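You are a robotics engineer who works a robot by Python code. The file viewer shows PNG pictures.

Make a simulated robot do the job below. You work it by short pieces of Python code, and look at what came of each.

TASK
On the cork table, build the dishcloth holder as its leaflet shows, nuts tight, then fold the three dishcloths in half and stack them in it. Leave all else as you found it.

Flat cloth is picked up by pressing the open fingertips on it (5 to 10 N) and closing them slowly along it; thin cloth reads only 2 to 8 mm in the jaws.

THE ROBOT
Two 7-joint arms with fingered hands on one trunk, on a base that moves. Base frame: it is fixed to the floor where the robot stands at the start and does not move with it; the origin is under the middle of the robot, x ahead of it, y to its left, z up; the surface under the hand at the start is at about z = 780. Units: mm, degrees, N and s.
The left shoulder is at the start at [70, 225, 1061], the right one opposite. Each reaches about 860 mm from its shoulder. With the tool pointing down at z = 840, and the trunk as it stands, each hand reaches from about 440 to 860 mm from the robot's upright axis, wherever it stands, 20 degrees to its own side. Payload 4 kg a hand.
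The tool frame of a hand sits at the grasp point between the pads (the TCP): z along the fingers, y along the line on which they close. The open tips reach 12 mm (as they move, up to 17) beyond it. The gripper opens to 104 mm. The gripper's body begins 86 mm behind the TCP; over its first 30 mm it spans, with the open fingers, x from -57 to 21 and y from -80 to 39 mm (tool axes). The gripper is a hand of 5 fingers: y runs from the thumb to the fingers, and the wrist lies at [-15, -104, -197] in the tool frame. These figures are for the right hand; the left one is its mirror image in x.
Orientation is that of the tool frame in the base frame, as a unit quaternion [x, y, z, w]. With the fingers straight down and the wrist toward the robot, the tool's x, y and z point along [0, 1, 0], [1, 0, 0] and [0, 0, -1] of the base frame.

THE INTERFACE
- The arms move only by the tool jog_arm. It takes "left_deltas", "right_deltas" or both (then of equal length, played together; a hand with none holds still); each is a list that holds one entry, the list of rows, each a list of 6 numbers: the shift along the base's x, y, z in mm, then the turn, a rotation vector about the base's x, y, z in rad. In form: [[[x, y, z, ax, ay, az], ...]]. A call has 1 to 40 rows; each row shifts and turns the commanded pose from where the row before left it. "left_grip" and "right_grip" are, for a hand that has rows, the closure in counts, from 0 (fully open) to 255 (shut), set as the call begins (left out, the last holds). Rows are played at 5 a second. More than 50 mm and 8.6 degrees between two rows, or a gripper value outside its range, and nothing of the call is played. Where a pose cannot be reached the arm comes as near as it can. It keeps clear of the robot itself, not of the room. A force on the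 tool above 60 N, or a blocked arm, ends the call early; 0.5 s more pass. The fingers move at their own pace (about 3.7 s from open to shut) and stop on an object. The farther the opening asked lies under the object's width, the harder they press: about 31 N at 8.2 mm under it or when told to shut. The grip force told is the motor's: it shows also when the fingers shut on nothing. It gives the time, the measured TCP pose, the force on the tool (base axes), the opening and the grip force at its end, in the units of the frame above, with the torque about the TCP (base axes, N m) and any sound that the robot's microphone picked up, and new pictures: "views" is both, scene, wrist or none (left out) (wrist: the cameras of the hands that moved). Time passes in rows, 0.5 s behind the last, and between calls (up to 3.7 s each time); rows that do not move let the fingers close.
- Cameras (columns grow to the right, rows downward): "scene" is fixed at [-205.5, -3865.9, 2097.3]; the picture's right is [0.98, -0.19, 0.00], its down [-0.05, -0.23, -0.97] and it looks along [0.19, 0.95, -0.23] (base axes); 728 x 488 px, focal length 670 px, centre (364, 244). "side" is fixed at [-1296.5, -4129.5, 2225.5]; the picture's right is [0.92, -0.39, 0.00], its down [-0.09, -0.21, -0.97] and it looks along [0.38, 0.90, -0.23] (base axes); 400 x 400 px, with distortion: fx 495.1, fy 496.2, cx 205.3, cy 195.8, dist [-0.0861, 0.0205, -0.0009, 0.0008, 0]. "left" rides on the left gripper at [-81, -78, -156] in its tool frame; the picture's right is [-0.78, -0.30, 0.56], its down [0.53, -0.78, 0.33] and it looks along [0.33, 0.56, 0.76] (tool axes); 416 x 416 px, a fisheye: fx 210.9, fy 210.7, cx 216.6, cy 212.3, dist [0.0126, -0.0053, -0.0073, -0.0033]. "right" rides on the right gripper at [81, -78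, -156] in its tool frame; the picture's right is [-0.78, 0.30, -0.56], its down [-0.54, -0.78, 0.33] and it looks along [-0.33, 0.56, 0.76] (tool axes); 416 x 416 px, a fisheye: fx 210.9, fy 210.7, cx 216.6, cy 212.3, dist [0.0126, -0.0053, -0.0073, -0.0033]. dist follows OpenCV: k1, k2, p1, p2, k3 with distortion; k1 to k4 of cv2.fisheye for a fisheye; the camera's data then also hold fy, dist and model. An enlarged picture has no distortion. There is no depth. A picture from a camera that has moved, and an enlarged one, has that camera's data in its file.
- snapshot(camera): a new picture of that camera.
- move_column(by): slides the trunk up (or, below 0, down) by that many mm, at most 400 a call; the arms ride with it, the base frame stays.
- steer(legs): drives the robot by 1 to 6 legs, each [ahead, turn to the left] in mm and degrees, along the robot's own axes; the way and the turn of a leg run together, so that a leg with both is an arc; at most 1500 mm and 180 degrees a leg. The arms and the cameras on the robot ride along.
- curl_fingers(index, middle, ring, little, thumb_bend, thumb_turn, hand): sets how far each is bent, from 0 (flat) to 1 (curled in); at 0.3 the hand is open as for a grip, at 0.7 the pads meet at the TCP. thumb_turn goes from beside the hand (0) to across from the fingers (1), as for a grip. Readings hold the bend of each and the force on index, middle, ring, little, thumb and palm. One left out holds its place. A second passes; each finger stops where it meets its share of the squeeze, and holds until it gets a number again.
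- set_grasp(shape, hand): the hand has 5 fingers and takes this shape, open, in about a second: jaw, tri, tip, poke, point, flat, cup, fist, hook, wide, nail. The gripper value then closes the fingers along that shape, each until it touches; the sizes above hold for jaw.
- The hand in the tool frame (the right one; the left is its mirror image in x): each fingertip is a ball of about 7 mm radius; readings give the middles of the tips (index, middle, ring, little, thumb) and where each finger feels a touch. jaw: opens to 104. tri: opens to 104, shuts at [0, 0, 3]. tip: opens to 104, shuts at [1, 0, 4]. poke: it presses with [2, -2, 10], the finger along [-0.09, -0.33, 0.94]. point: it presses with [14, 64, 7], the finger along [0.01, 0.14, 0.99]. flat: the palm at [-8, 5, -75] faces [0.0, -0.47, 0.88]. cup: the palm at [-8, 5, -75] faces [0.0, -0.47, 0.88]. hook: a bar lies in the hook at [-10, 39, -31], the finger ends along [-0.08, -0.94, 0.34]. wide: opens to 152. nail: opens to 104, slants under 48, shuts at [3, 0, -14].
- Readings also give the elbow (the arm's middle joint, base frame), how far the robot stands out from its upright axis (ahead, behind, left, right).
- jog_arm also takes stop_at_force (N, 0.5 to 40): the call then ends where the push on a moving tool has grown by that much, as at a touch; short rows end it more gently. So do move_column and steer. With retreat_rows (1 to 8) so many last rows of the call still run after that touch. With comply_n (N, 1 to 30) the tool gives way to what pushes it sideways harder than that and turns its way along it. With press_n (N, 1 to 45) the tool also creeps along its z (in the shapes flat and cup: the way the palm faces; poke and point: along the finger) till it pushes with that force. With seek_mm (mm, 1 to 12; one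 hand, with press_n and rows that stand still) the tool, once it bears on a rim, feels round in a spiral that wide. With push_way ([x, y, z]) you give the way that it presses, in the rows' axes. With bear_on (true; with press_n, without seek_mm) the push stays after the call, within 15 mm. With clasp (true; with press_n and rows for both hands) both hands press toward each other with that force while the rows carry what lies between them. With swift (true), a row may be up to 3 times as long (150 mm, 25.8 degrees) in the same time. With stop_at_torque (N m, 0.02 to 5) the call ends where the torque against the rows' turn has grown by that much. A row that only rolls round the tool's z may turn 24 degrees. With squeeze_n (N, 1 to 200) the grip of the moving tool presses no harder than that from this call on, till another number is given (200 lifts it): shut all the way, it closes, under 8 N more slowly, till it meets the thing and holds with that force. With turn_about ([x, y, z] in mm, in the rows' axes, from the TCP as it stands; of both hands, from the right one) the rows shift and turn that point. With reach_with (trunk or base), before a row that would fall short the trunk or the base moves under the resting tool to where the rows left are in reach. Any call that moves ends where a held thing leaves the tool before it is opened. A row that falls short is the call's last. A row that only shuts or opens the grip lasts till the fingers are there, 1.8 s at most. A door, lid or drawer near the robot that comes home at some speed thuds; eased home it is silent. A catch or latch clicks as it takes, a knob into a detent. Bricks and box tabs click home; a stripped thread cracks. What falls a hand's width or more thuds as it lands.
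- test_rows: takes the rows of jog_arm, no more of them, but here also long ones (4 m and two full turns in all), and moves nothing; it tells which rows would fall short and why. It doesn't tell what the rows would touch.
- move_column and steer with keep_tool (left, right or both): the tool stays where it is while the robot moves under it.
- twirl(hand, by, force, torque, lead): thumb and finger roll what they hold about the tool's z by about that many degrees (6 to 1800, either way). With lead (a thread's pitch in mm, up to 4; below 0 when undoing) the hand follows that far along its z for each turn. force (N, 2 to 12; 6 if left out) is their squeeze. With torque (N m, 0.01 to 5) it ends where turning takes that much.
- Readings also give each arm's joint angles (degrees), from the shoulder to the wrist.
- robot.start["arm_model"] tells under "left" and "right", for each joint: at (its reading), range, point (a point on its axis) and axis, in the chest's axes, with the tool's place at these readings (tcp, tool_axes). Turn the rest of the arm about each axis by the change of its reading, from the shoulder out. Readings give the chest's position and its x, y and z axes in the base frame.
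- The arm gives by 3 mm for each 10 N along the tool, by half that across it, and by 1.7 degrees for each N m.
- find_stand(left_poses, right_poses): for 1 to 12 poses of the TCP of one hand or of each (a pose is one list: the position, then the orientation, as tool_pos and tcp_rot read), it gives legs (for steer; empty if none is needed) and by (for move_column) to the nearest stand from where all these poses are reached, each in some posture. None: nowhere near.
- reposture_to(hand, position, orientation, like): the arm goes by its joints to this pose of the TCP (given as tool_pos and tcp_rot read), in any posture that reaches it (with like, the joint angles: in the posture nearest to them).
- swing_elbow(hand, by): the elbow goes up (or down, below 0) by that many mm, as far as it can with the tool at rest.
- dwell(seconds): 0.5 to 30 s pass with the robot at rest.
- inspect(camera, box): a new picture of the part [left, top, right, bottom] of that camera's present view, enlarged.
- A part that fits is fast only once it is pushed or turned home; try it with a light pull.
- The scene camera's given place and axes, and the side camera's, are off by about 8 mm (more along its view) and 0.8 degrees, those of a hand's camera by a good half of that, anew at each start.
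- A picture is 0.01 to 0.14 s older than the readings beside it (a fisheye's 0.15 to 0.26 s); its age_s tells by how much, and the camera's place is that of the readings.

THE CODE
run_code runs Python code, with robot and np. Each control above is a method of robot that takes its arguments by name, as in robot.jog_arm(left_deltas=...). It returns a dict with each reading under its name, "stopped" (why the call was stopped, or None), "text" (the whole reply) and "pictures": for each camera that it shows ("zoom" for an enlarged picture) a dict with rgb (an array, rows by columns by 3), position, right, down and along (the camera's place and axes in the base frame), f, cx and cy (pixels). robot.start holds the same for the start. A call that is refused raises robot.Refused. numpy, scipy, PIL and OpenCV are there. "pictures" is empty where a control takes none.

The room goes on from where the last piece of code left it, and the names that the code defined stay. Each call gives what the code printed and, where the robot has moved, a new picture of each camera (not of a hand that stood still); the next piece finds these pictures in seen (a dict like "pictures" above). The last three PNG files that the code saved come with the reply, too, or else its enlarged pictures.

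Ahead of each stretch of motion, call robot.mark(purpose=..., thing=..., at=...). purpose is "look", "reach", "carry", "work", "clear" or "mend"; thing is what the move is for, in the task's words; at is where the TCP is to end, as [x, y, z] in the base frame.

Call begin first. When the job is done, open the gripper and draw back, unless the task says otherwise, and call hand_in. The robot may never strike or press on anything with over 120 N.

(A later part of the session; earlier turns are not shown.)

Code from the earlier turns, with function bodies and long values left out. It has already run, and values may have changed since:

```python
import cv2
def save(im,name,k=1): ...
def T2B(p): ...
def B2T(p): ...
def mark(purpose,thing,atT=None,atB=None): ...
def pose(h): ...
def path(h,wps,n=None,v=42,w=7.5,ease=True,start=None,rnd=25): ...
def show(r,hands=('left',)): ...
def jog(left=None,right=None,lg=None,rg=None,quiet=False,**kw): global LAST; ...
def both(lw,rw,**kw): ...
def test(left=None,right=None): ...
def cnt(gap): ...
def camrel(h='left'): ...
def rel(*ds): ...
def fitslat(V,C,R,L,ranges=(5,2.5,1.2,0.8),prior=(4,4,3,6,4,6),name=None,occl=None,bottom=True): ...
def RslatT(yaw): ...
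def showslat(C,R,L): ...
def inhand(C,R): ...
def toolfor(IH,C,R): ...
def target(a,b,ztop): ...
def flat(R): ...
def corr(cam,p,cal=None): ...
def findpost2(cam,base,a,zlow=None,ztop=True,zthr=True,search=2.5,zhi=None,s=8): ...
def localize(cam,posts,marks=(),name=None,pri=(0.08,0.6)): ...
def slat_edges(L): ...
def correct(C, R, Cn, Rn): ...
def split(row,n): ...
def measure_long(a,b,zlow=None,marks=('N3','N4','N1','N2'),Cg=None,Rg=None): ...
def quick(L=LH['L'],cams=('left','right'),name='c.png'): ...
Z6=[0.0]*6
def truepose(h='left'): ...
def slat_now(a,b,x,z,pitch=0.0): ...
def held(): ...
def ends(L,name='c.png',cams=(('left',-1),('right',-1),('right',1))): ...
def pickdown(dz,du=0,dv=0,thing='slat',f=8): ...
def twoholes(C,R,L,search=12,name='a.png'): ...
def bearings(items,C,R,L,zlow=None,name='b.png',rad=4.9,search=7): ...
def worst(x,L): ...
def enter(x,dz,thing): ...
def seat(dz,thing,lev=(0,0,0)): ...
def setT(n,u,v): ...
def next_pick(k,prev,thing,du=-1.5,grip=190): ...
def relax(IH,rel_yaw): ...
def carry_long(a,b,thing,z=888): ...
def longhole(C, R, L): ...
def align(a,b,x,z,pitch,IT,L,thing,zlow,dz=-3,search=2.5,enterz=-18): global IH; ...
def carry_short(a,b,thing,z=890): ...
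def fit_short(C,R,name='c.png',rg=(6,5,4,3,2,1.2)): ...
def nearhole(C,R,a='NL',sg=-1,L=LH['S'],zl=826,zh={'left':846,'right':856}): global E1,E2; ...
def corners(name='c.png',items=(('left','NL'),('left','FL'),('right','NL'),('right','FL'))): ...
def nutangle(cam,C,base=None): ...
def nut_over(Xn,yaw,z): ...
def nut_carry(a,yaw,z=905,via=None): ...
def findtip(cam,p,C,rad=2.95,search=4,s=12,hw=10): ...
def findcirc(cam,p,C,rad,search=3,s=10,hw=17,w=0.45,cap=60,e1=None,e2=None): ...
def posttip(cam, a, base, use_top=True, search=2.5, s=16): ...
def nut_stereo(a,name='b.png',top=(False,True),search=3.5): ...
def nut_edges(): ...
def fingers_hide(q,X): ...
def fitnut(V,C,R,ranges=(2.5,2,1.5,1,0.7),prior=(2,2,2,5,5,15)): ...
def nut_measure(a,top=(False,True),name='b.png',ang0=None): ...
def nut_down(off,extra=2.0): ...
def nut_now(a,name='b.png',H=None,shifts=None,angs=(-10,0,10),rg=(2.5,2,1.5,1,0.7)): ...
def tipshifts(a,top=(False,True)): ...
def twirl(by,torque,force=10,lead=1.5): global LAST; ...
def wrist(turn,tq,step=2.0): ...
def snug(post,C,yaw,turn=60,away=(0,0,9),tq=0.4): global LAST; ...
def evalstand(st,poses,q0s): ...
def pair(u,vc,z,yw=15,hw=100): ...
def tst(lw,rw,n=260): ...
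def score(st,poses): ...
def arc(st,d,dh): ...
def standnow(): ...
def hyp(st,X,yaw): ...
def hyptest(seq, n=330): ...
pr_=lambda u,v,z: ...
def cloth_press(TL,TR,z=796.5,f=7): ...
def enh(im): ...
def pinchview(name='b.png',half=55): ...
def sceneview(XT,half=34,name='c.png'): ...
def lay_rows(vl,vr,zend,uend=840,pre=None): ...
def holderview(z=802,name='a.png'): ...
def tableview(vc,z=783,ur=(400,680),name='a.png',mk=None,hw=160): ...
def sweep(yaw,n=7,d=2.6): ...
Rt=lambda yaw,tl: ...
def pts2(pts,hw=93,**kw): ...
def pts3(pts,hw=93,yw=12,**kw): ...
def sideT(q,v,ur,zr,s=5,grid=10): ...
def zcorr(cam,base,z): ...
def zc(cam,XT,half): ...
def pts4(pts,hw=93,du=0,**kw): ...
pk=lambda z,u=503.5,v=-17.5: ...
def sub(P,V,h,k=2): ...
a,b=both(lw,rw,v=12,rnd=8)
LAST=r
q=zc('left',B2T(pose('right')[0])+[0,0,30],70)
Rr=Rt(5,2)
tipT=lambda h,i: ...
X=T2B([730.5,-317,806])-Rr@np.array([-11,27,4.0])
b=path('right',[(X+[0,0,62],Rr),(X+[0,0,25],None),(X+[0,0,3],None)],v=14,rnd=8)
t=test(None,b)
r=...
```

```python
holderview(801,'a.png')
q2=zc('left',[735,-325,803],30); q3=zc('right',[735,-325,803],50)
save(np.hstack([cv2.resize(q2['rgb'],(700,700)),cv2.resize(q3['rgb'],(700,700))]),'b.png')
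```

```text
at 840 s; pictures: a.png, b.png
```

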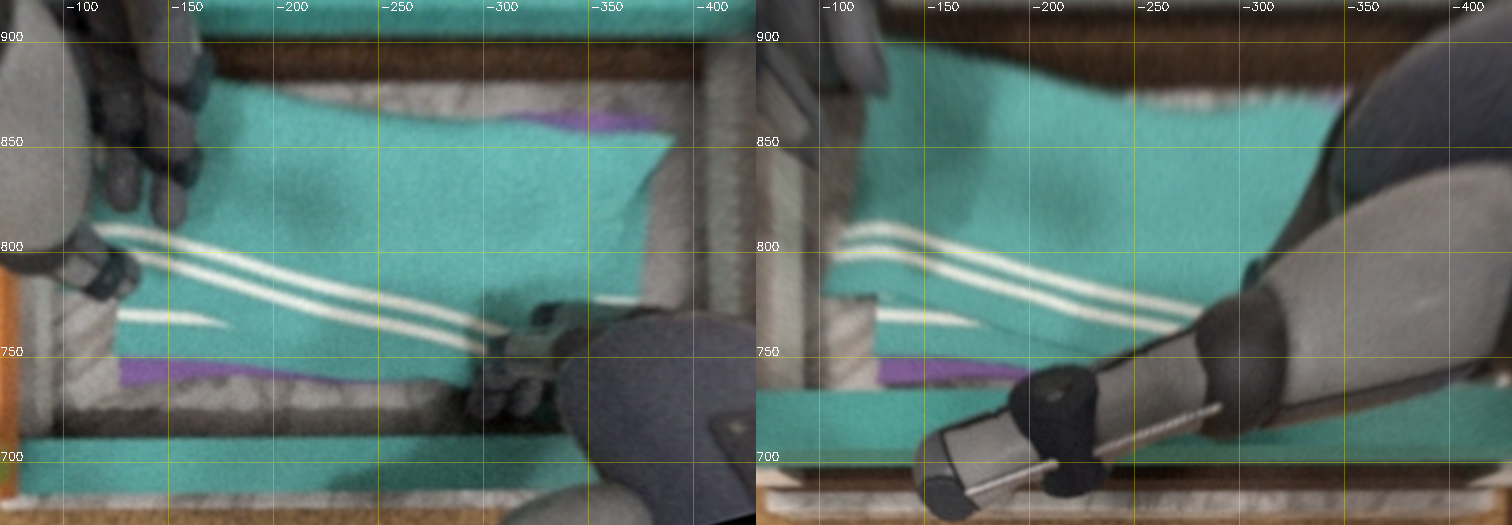

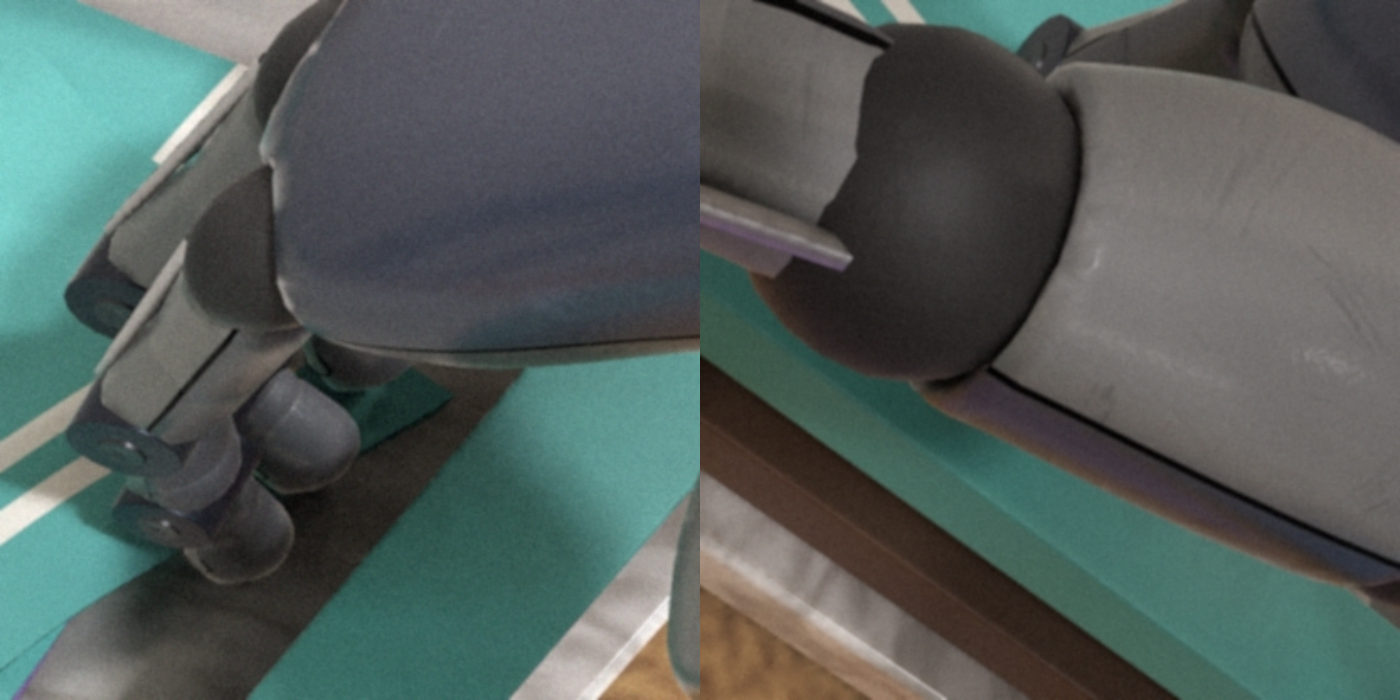

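```python
mark('mend','teal dishcloth',[706,-343,811])
r=jog(None,rel(*[(0.35,-3.5,0)]*10)+[Z6],stop_at_force=12)
print([tipT('right',i).round(1) for i in range(5)])
```

```text
t 842.4 stopped None []
right T [ 705.9 -342.7  810.5] yaw 5.41 zax [-0.03   0.003 -1.   ] F [0.3 1.1 2.6] gap 140.0 gf 0.0 ff [0.1, 0.0, 0.0, 0.1, 0.0, 0.0]
   tips [[6.3, 26.0, 5.0], [-10.8, 25.8, 3.2], [-28.1, 27.6, -0.1], [-42.3, 29.3, -11.6], [105.9, -45.1, -88.4]] q [75.0, 62.0, -80.0, 107.0, -122.0, 63.0, -134.0] elb [ 376. -573. 1017.] chestz 1057.9
[array([ 731.1, -333.9,  804.8]), array([ 732.5, -351. ,  806.5]), array([ 736. , -368. ,  809.6]), array([ 739.4, -382.1,  821. ]), array([ 653.7, -241.8,  900.8])]
at 842 s; pictures: scene, right, side
```

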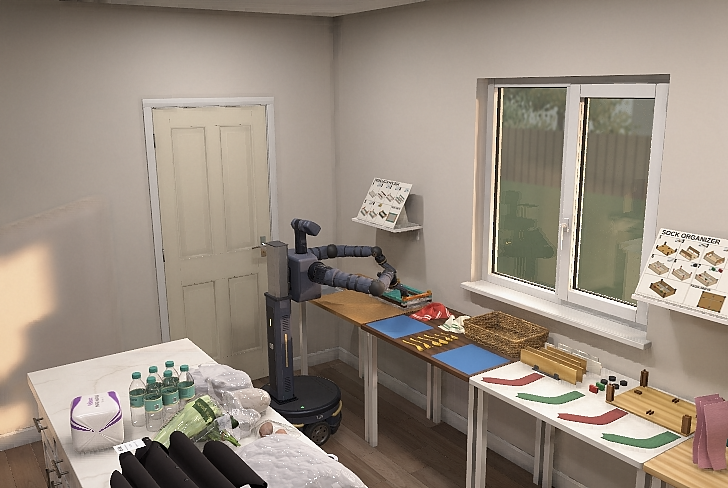

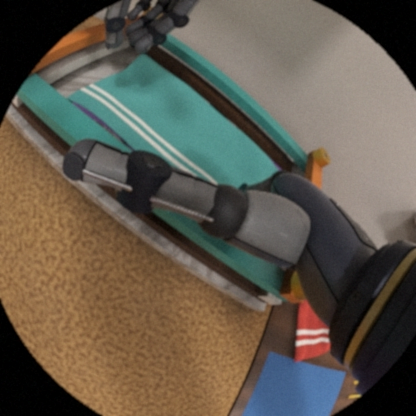

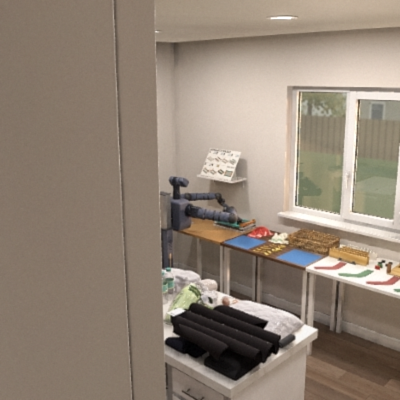

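```python
holderview(803,'a.png')
q2=zc('left',[738,-350,803],30); q3=zc('left',[770,-125,803],45)
save(np.hstack([cv2.resize(q3['rgb'],(700,700)),cv2.resize(q2['rgb'],(700,700))]),'b.png')
```

```text
at 842 s; pictures: a.png, b.png
```

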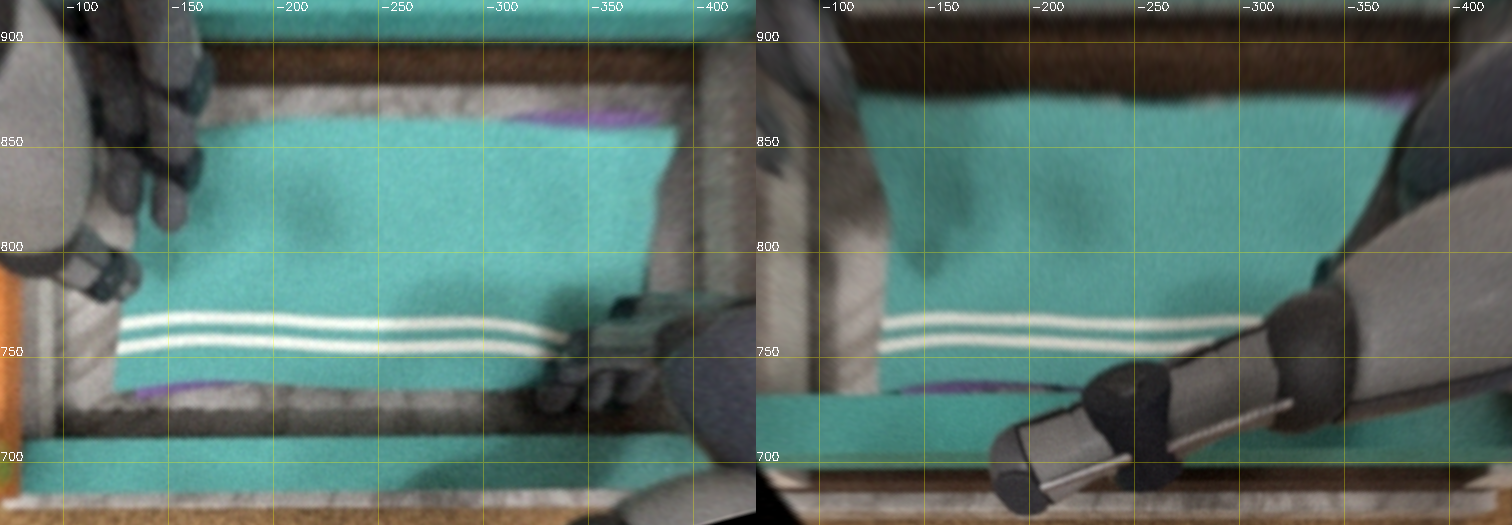

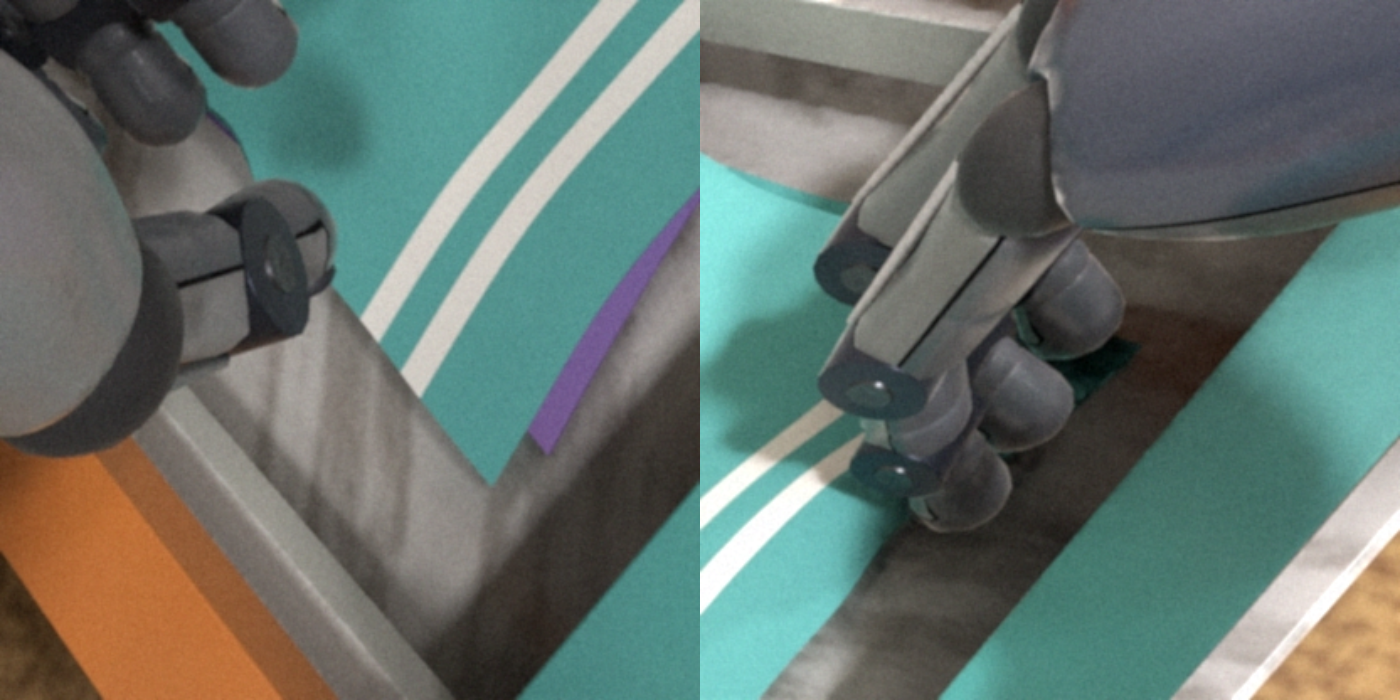

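```python
mark('clear','teal dishcloth',[745,-343,915])
b=path('right',[(T2B([706,-342,850]),None),(T2B([720,-342,895]),Rt(10,0))],v=16,rnd=10)
r=jog(None,b)
a,b=both([(T2B([760,-150,915]),Rt(-14,-1))],[(T2B([745,-343,915]),Rt(12,-1))],v=10,n=8)
r=jog(a,b,lg=cnt(54),rg=cnt(54))
```

```text
t 844.3 stopped None []
right T [ 719.1 -342.7  894. ] yaw 9.77 zax [-0.012 -0.002 -1.   ] F [ 0.2 -0.4  0. ] gap 140.0 gf 0.0 ff [0.0, 0.1, 0.0, 0.1, 0.0, 0.0]
   tips [[6.3, 26.0, 5.0], [-10.7, 25.9, 3.6], [-28.1, 27.6, -0.1], [-42.3, 29.3, -11.6], [105.9, -45.1, -88.4]] q [83.0, 60.0, -75.0, 104.0, -112.0, 69.0, -144.0] elb [ 385. -570. 1041.] chestz 1057.9
Traceback (most recent call last):
  File "code311", line 4, in <module>
    a,b=both([(T2B([760,-150,915]),Rt(-14,-1))],[(T2B([745,-343,915]),Rt(12,-1))],v=10,n=8)
        ~~~~^^^^^^^^^^^^^^^^^^^^^^^^^^^^^^^^^^^^^^^^^^^^^^^^^^^^^^^^^^^^^^^^^^^^^^^^^^^^^^^
  File "code13", line 49, in both
    return path('left',lw,n=n,**kw),path('right',rw,n=n,**kw)
           ~~~~^^^^^^^^^^^^^^^^^^^^
TypeError: path() got multiple values for keyword argument 'n'
at 844 s; pictures: scene, right, side
```

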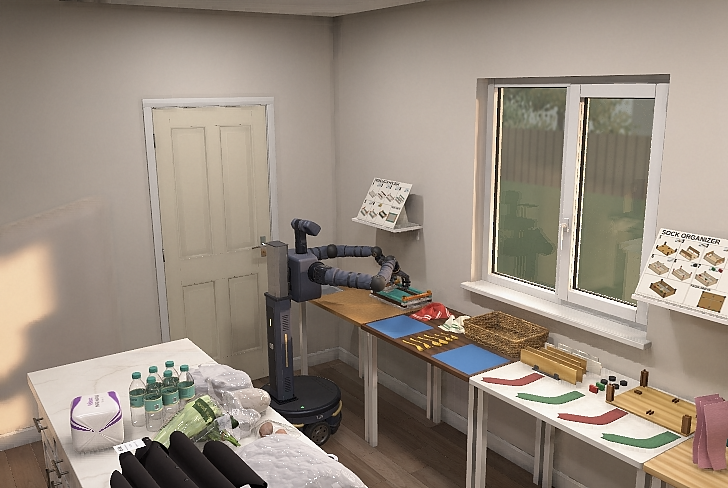

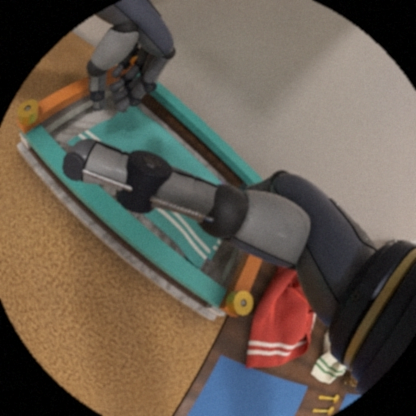

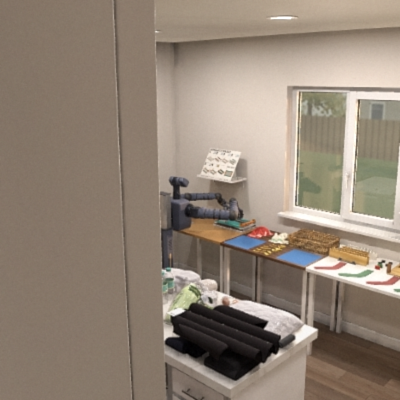

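```python
holderview(806,'a.png')
q2=zc('left',[745,-360,803],30); q3=zc('right',[745,-135,803],30)
save(np.hstack([cv2.resize(q3['rgb'],(700,700)),cv2.resize(q2['rgb'],(700,700))]),'b.png')
sceneview([790,-250,820],24,'c.png')
st=standnow(); print(st)
qL=np.array(LAST['left_joint angles']); qRf=np.array(LAST['right_joint angles'])
for d in (0,-25,-50,-75):
  for dh in (10,18,26,34):
    s=arc(st,d,dh)
    print(d,dh,np.round(s[:3]),np.round(score(s,pair(504,266,792,13,95)),0),np.round(score(s,pair(530,266,950,13,95)),0))
```

```text
(np.float64(134.9968711010805), np.float64(-68.16637582355582), np.float64(0.14216372520085585), np.float64(-5.099999999999909))
0 10 [135. -68.  10.] [  0.  10.  99. 123.] [  0.  14.  95. 118.]
0 18 [135. -68.  18.] [  0.  17. 105. 118.] [  0.  22. 102. 112.]
0 26 [135. -68.  26.] [  0.  23. 111. 112.] [  0.  30. 106. 109.]
0 34 [135. -68.  34.] [  0.  21. 105. 118.] [  0.  28.  99. 115.]
-25 10 [110. -70.  10.] [  0.  13.  96. 118.] [  0.  15.  92. 113.]
-25 18 [110. -72.  18.] [  0.  19. 102. 113.] [  0.  23.  99. 107.]
-25 26 [111. -74.  26.] [  0.  25. 107. 109.] [  0.  31. 101. 105.]
-25 34 [111. -75.  34.] [  0.  24.  99. 115.] [  0.  27.  93. 112.]
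-50 10 [ 85. -73.  10.] [  0.  13.  93. 114.] [  0.  16.  88. 109.]
-50 18 [ 86. -76.  18.] [  0.  21.  99. 108.] [  0.  24.  95. 102.]
-50 26 [ 87. -79.  26.] [  0.  29. 101. 105.] [  0.  32.  95. 102.]
-50 34 [ 88. -83.  34.] [  0.  25.  93. 112.] [  0.  30.  87. 109.]
-75 10 [ 60. -75.  10.] [  0.  14.  89. 109.] [  0.  16.  84. 104.]
-75 18 [ 61. -80.  18.] [  0.  22.  95. 103.] [ 0. 25. 91. 97.]
-75 26 [ 63. -85.  26.] [  0.  31.  95. 102.] [ 0. 33. 89. 98.]
-75 34 [ 64. -90.  34.] [  0.  25.  87. 108.] [  0.  29.  80. 105.]
at 844 s; pictures: a.png, b.png, c.png
```

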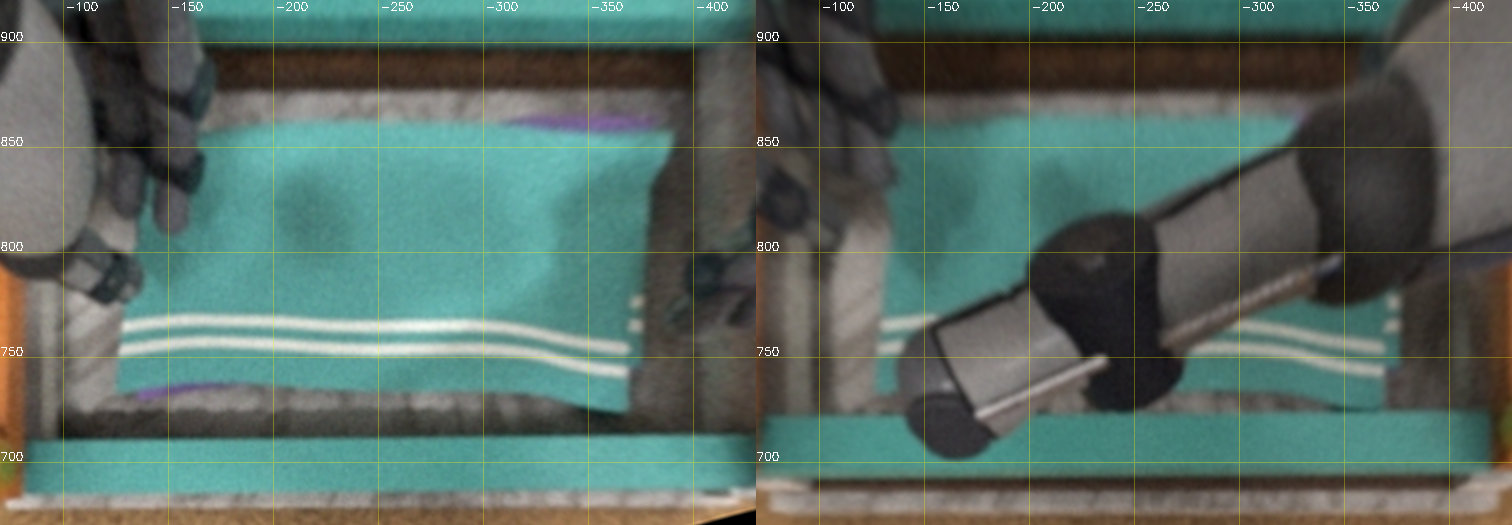

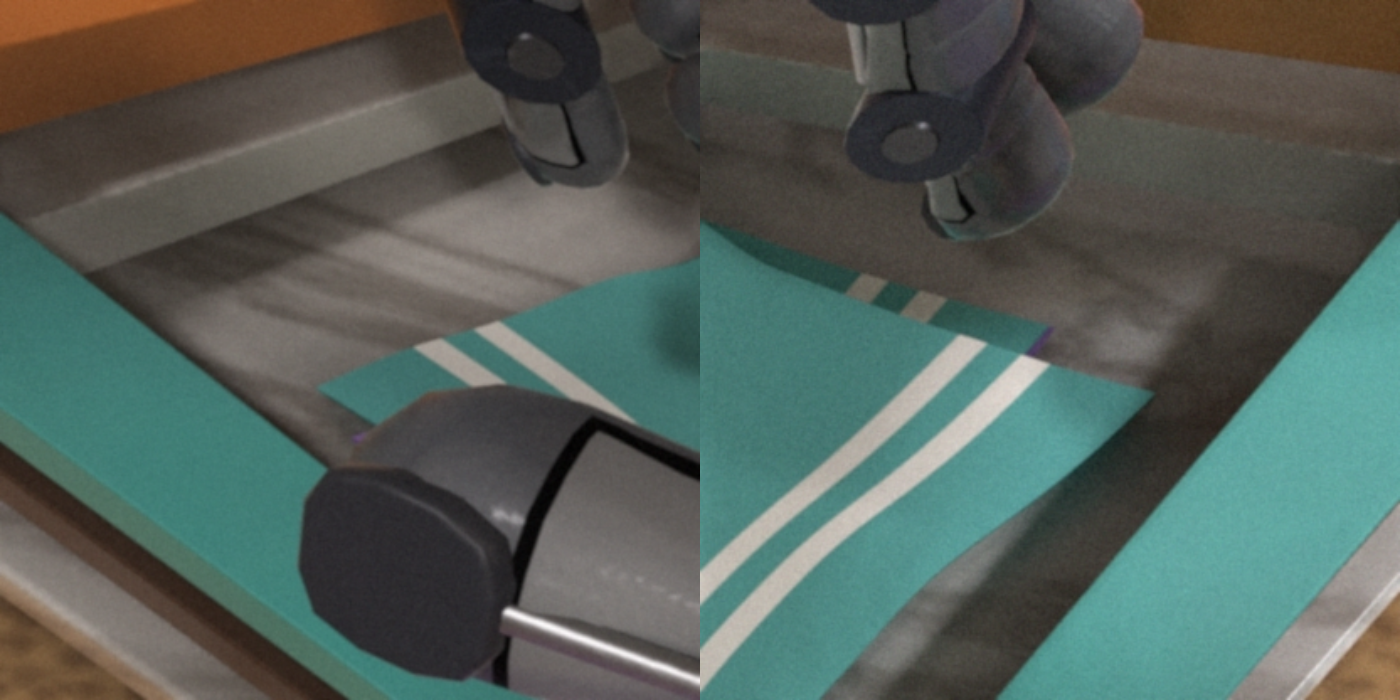

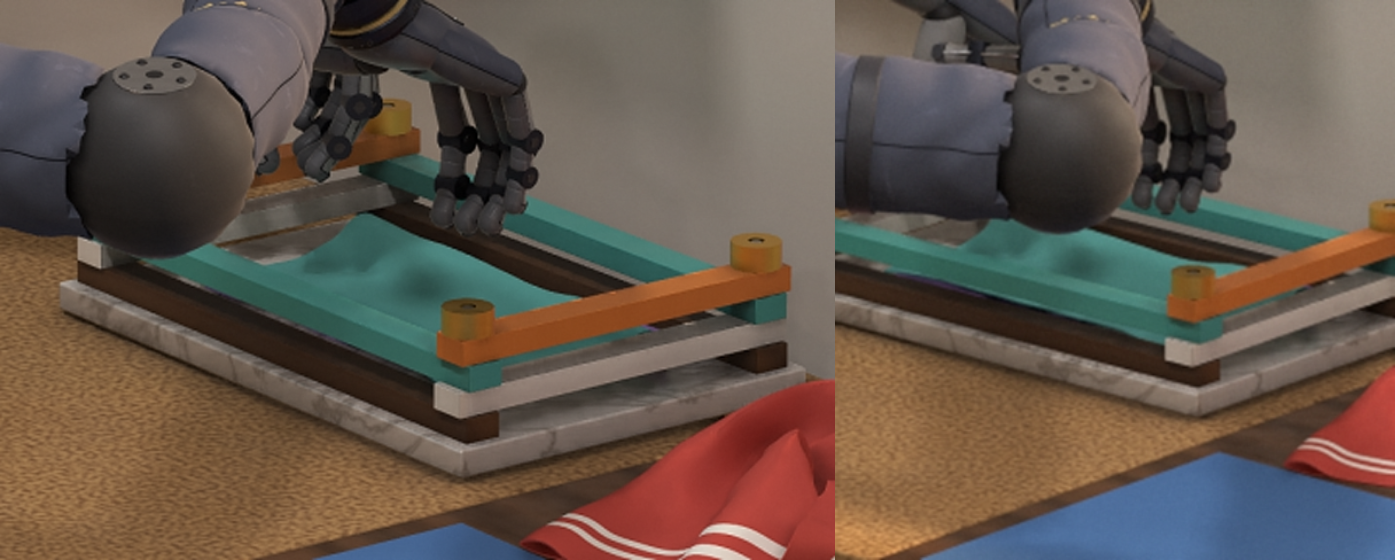

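```python
for dh in (0,5,10,15):
    s=arc(st,0,dh); print(dh,evalstand(s,pair(504,266,792,13,95),{'left':qL,'right':qRf}),np.round(score(s,pair(843,-248,835,13,93)),0))
lw=[(T2B([740,-130,915]),Rt(-16,2)),(T2B([640,120,915]),Rt(-13,-1)),(T2B([540,330,885]),None),(T2B([498,361,838]),Rt(-13,-2)),(T2B([498,361,795]),None)]
rw=[(T2B([715,-325,915]),Rt(12,0)),(T2B([640,-75,915]),Rt(13,-1)),(T2B([540,138,885]),None),(T2B([498,171,838]),Rt(13,-2)),(T2B([498,171,795]),None)]
a,b=both(lw,rw,v=36,rnd=25); print(len(a)); t=test(a,b)
```

```text
0 [('left', np.float64(0.0), 17, [64, 109, -85, 127, 78, -33, 11], [125, 475, 1099]), ('right', np.float64(0.0), 1, [91, -22, -103, 91, -125, 85, -74], [505, -153, 1061])] [ 0. 11. 45. 70.]
5 [('left', np.float64(0.0), 19, [57, 101, -75, 125, 76, -36, 13], [123, 486, 1085]), ('right', np.float64(0.0), 6, [94, -17, -105, 95, -123, 85, -69], [522, -142, 1075])] [ 0.  7. 32. 76.]
10 [('left', np.float64(0.0), 21, [33, 92, -48, 123, 75, -40, 13], [119, 493, 1063]), ('right', np.float64(0.0), 10, [97, -13, -107, 99, -121, 85, -65], [538, -130, 1088])] [12.  0. 26. 81.]
15 [('left', np.float64(0.0), 24, [39, 81, -48, 120, 73, -50, 11], [110, 493, 1014]), ('right', np.float64(0.0), 14, [99, -9, -109, 103, -120, 85, -60], [552, -117, 1102])] [36.  0. 34. 86.]
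21
every row is in reach
left fingertips at the last pose, as now bent (base frame): [[332.0, 523.0, 792.0], [329.0, 540.0, 792.0], [326.0, 557.0, 796.0], [325.0, 572.0, 809.0], [302.0, 524.0, 792.0]]
right fingertips at the last pose, as now bent (base frame): [[410.0, 373.0, 792.0], [420.0, 359.0, 792.0], [430.0, 346.0, 796.0], [440.0, 335.0, 809.0], [289.0, 411.0, 881.0]]
at 844 s; pictures: scene, side
```

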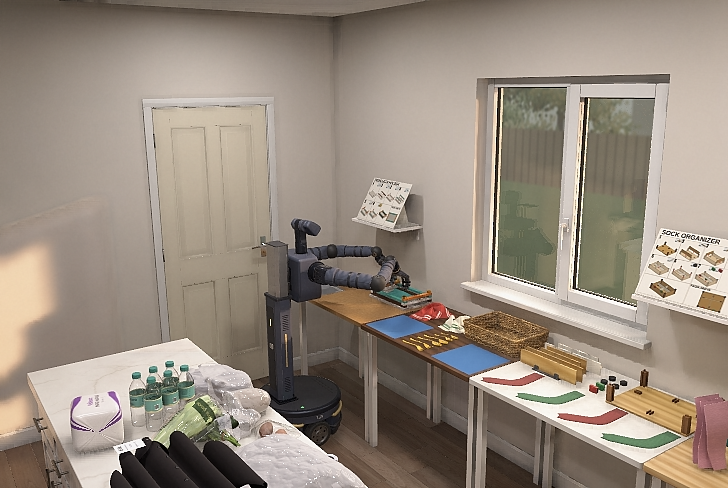

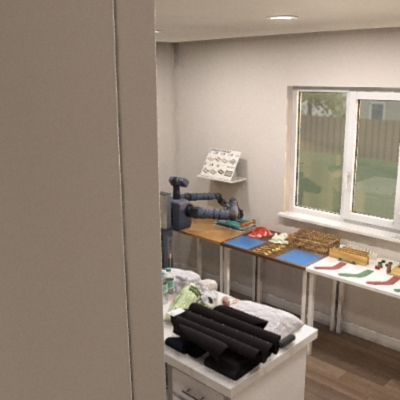

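```python
mark('reach','grey dishcloth',[504,361,838])
lw=[(T2B([765,-150,912]),Rt(-18,4)),(T2B([640,120,918]),Rt(-14,-1)),(T2B([545,330,885]),None),(T2B([504,361,838]),Rt(-13,-2))]
rw=[(T2B([730,-340,915]),Rt(11,0)),(T2B([640,-75,918]),Rt(13,-1)),(T2B([545,138,885]),None),(T2B([504,171,838]),Rt(13,-2))]
a,b=both(lw,rw,v=30,rnd=20); print(len(a)); t=test(a,b)
if t['text'].startswith('every'): r=jog(a,b,lg=cnt(54),rg=cnt(54))
```

```text
24
every row is in reach
left fingertips at the last pose, as now bent (base frame): [[338.0, 527.0, 835.0], [335.0, 543.0, 835.0], [332.0, 560.0, 839.0], [331.0, 575.0, 852.0], [308.0, 528.0, 835.0]]
right fingertips at the last pose, as now bent (base frame): [[415.0, 375.0, 835.0], [425.0, 361.0, 836.0], [436.0, 348.0, 840.0], [445.0, 338.0, 852.0], [295.0, 414.0, 925.0]]
t 849.5 stopped None []
left T [504. 362. 838.] yaw -13.03 zax [ 0.027  0.    -1.   ] F [-0.8 -0.1 -0.8] gap 53.2 gf 0.1 ff [0.1, 0.1, 0.0, 0.0, 0.0, 0.0]
   tips [[-6.1, 34.7, 4.3], [11.3, 34.3, 4.2], [27.8, 34.1, -0.2], [43.4, 37.3, -11.5], [-0.1, -35.9, 2.8]] q [88.0, 112.0, -94.0, 129.0, 83.0, -47.0, 5.0] elb [  99.  471. 1060.] chestz 1058.9
right T [504.2 171.8 838.1] yaw 13.01 zax [ 0.036  0.001 -0.999] F [0.5 0.6 0.3] gap 52.9 gf 0.0 ff [0.0, 0.1, 0.1, 0.0, 0.1, 0.0]
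   tips [[6.5, 32.7, 4.4], [-11.9, 33.8, 4.1], [-28.2, 35.0, 0.4], [-42.7, 37.6, -12.4], [0.1, -35.7, 3.4]] q [86.0, -20.0, -92.0, 93.0, -132.0, 97.0, -81.0] elb [ 506. -158. 1037.] chestz 1058.9
at 850 s; pictures: scene, right, left, side
```

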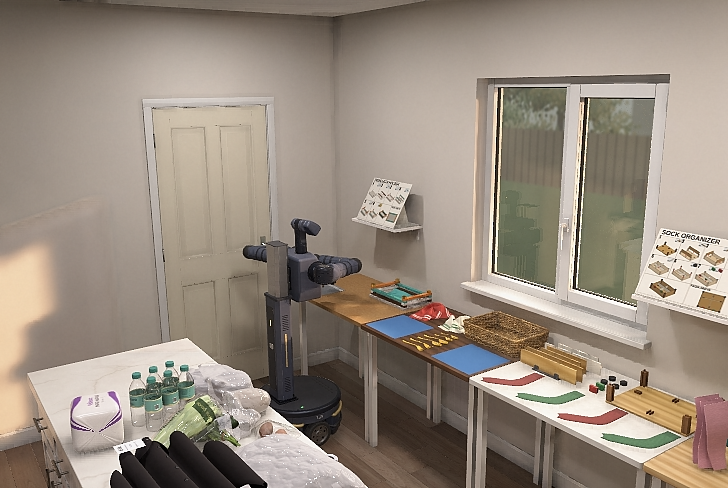

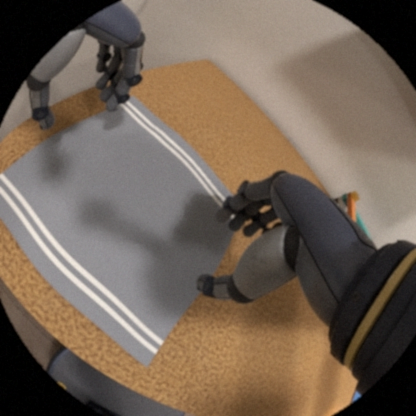

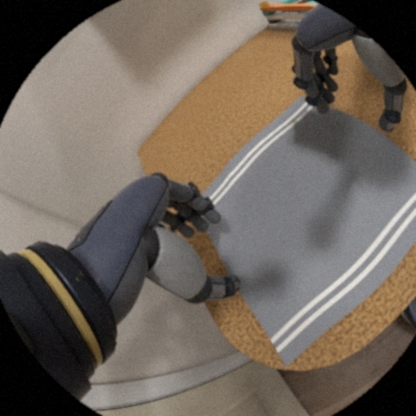

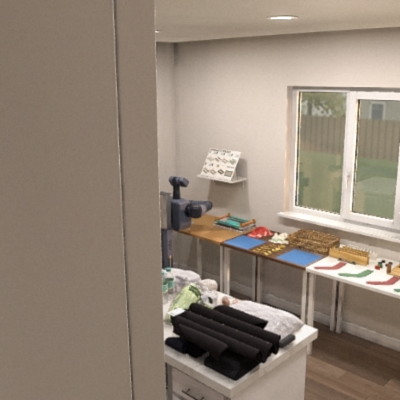

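```python
tableview(266,782,(350,660),'a.png',mk=[B2T(pose('left')[0]),B2T(pose('right')[0])])
sceneview([500,260,830],40,'c.png')
```

```text
at 850 s; pictures: a.png, c.png
```

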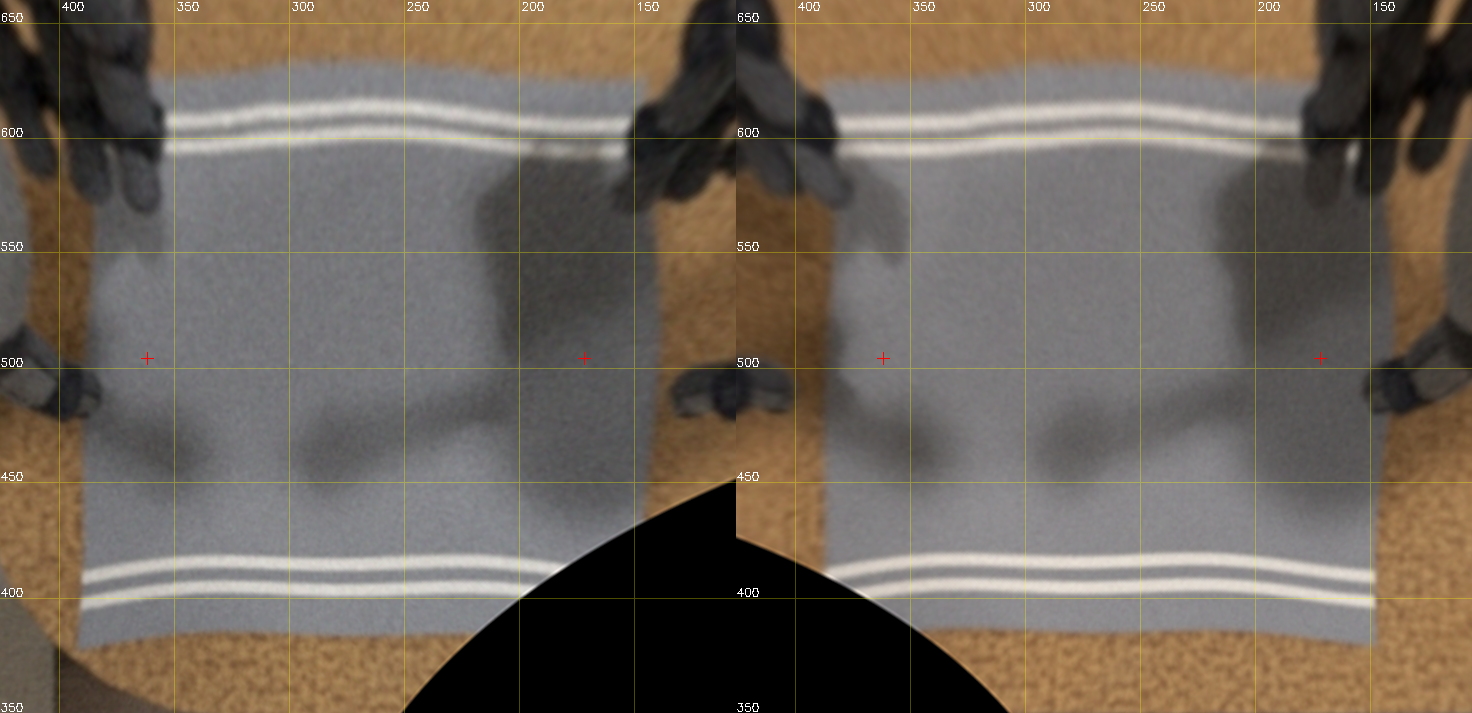

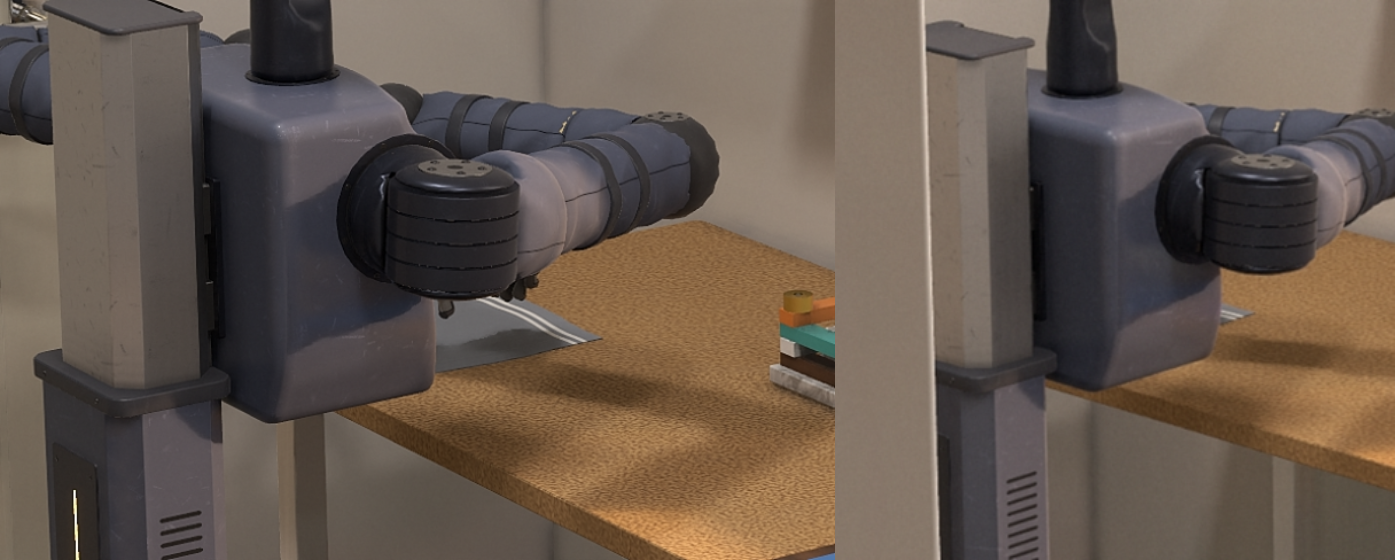

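```python
mark('reach','grey dishcloth',[504,357,793])
a,b=both([(T2B([504.5,357,812]),Rt(-13.5,-2.4)),(T2B([504.5,357,797]),None)],[(T2B([503.3,169,812]),Rt(12.5,-1.8)),(T2B([503.3,169,797]),None)],v=13,rnd=0)
r=jog(a,b)
if not r['stopped']:
    mark('work','grey dishcloth',[529,357,793])
    r=jog([Z6]*5,[Z6]*5,press_n=9,squeeze_n=24)
    s=rel(*[(2.8,0,0)]*9)+[Z6]*4
    if not r['stopped']: r=jog(s,s,lg=255,rg=255,squeeze_n=24)
```

```text
t 851.2 stopped None []
left T [504.8 356.7 797.9] yaw -13.52 zax [ 0.047 -0.003 -0.999] F [0.3 0.4 0.3] gap 53.2 gf 0.1 ff [0.0, 0.0, 0.0, 0.0, 0.0, 0.0]
   tips [[-6.1, 34.7, 4.3], [11.3, 34.3, 4.2], [27.8, 34.1, -0.2], [43.4, 37.3, -11.5], [-0.1, -35.9, 2.8]] q [86.0, 111.0, -101.0, 128.0, 76.0, -38.0, 8.0] elb [ 105.  473. 1063.] chestz 1059.2
right T [504.1 168.9 797.2] yaw 12.34 zax [ 0.036  0.001 -0.999] F [-0.3 -0.5  0.7] gap 52.9 gf 0.0 ff [0.0, 0.1, 0.0, 0.0, 0.0, 0.1]
   tips [[6.5, 32.7, 4.4], [-11.9, 33.8, 4.1], [-28.2, 35.0, 0.4], [-42.7, 37.6, -12.4], [0.1, -35.7, 3.4]] q [80.0, -20.0, -96.0, 93.0, -138.0, 96.0, -80.0] elb [ 503. -160. 1004.] chestz 1059.2
t 852.5 stopped None []
left T [504.6 355.8 793.7] yaw -13.52 zax [ 0.041 -0.002 -0.999] F [-0.9  1.6  9.5] gap 54.0 gf 0.1 ff [0.0, 0.1, 0.1, 0.0, 0.2, 0.1]
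   tips [[-6.1, 34.7, 4.3], [11.3, 34.3, 4.2], [27.8, 34.1, -0.2], [43.4, 37.3, -11.5], [0.5, -35.2, 3.4]] q [85.0, 110.0, -102.0, 128.0, 75.0, -37.0, 9.0] elb [ 109.  473. 1063.] chestz 1059.3
right T [503.5 168.3 793.4] yaw 12.49 zax [ 0.031  0.003 -1.   ] F [ 0.  -0.7  9. ] gap 52.9 gf 0.0 ff [0.0, 0.0, 0.0, 0.1, 0.0, 0.0]
   tips [[6.5, 32.7, 4.4], [-11.9, 33.8, 4.1], [-28.2, 35.0, 0.4], [-42.7, 37.6, -12.4], [0.7, -34.3, 3.6]] q [79.0, -20.0, -96.0, 92.0, -138.0, 95.0, -80.0] elb [ 503. -161. 1002.] chestz 1059.3
t 855.9 stopped stopped in row 13 (left hand): the held thing left the tool; the commanded pose is now the measured one []
left T [530.2 355.8 791.3] yaw -13.6 zax [ 0.042 -0.003 -0.999] F [-0.5  0.3  0.1] gap 0.0 gf 24.4 ff [0.1, 0.0, 0.0, 0.0, 0.0, 0.0]
   tips [[-5.9, -4.0, 2.6], [8.6, -5.4, 1.1], [27.8, -0.1, 0.8], [43.2, 2.3, -11.3], [0.6, -11.7, 1.0]] q [85.0, 105.0, -101.0, 125.0, 74.0, -37.0, 11.0] elb [ 135.  480. 1061.] chestz 1059.3
right T [526.9 169.4 792.3] yaw 12.59 zax [ 0.03   0.002 -1.   ] F [0.2 1.2 0.4] gap 0.0 gf 24.2 ff [0.0, 0.0, 0.0, 0.1, 0.0, 0.0]
   tips [[5.5, -4.3, 1.6], [-9.5, -5.7, -0.4], [-28.4, -0.1, 0.9], [-43.0, 1.6, -11.9], [0.1, -16.9, 1.4]] q [77.0, -19.0, -94.0, 90.0, -141.0, 94.0, -86.0] elb [ 503. -168.  990.] chestz 1059.3
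at 856 s; pictures: scene, right, left, side
```

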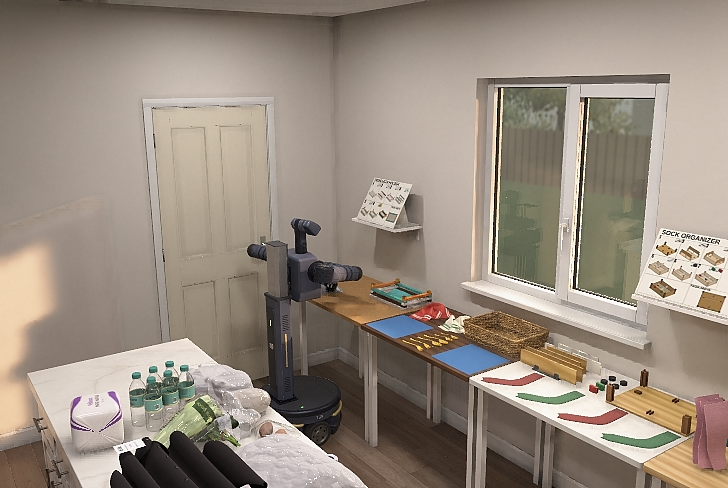

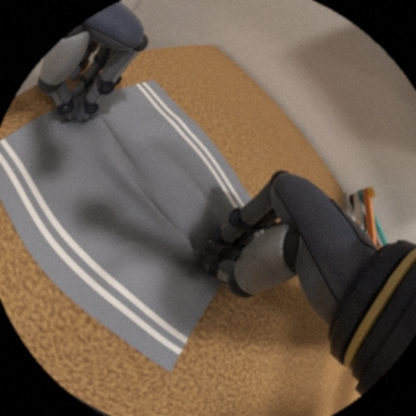

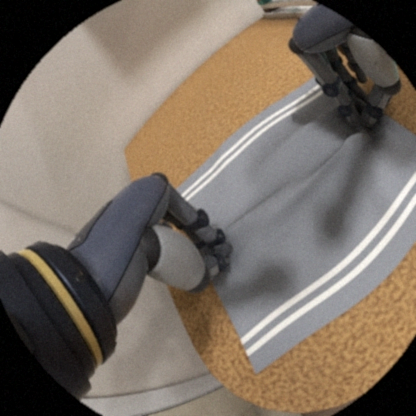

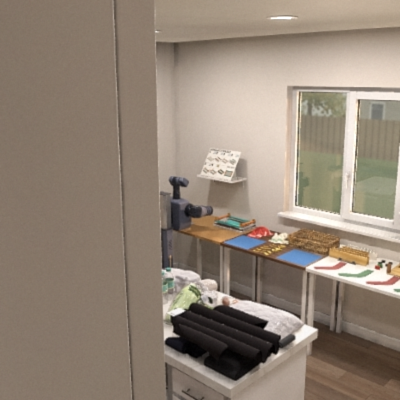

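```python
tableview(263,782,(380,650),'a.png')
pinchview('b.png',45)
```

```text
at 856 s; pictures: a.png, b.png
```

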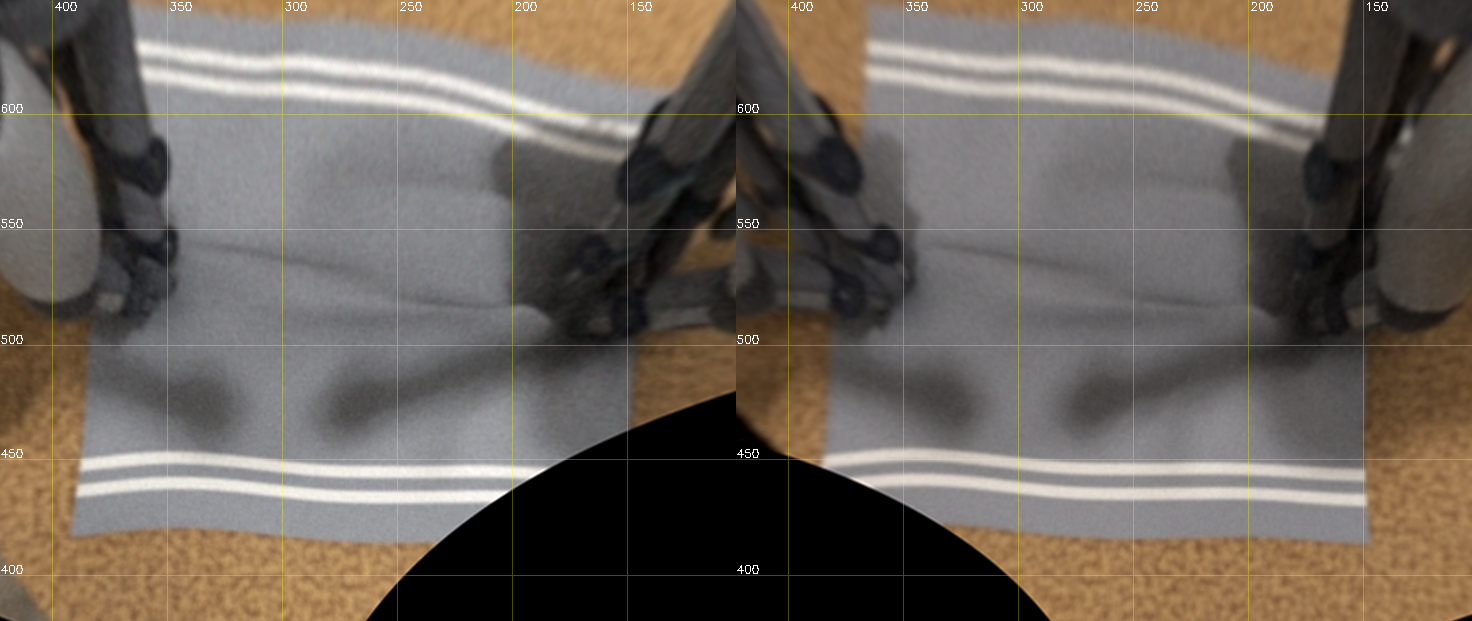

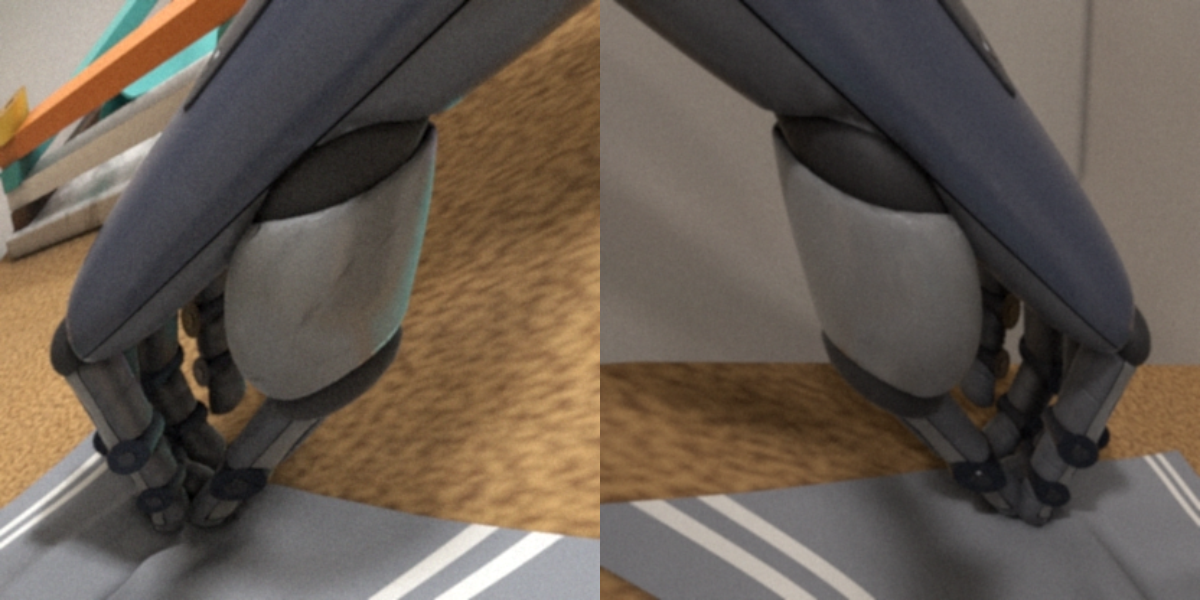

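```python
mark('mend','grey dishcloth',[532,355,815])
a=rel((0,0,5),(0,0,7),(0,0,7),(0,0,4))+[Z6]*4; b=rel(*[(0,0,3.5)]*4)+[Z6]*4
r=jog(a,b,lg=cnt(50))
```

```text
t 857.7 stopped None []
left T [529.6 356.5 813.5] yaw -13.51 zax [ 0.042 -0.003 -0.999] F [0.2 1.1 0. ] gap 49.3 gf 0.1 ff [0.0, 0.1, 0.1, 0.0, 0.1, 0.1]
   tips [[-5.6, 31.6, 3.7], [11.8, 31.6, 3.7], [28.5, 32.3, -0.1], [41.6, 34.7, -11.7], [-0.3, -32.7, 3.2]] q [86.0, 106.0, -98.0, 126.0, 78.0, -41.0, 9.0] elb [ 130.  479. 1062.] chestz 1059.5
right T [527.1 170.1 805.9] yaw 12.59 zax [ 0.033  0.001 -0.999] F [ 0.8 -0.5  0.1] gap 0.0 gf 24.4 ff [0.0, 0.0, 0.1, 0.1, 0.1, 0.0]
   tips [[5.9, -2.7, 2.2], [-8.7, -4.9, 1.9], [-28.4, -0.1, 0.9], [-43.0, 1.6, -11.9], [0.1, -15.4, 1.6]] q [78.0, -19.0, -92.0, 90.0, -140.0, 95.0, -86.0] elb [ 505. -168.  997.] chestz 1059.5
at 858 s; pictures: scene, right, left, side
```

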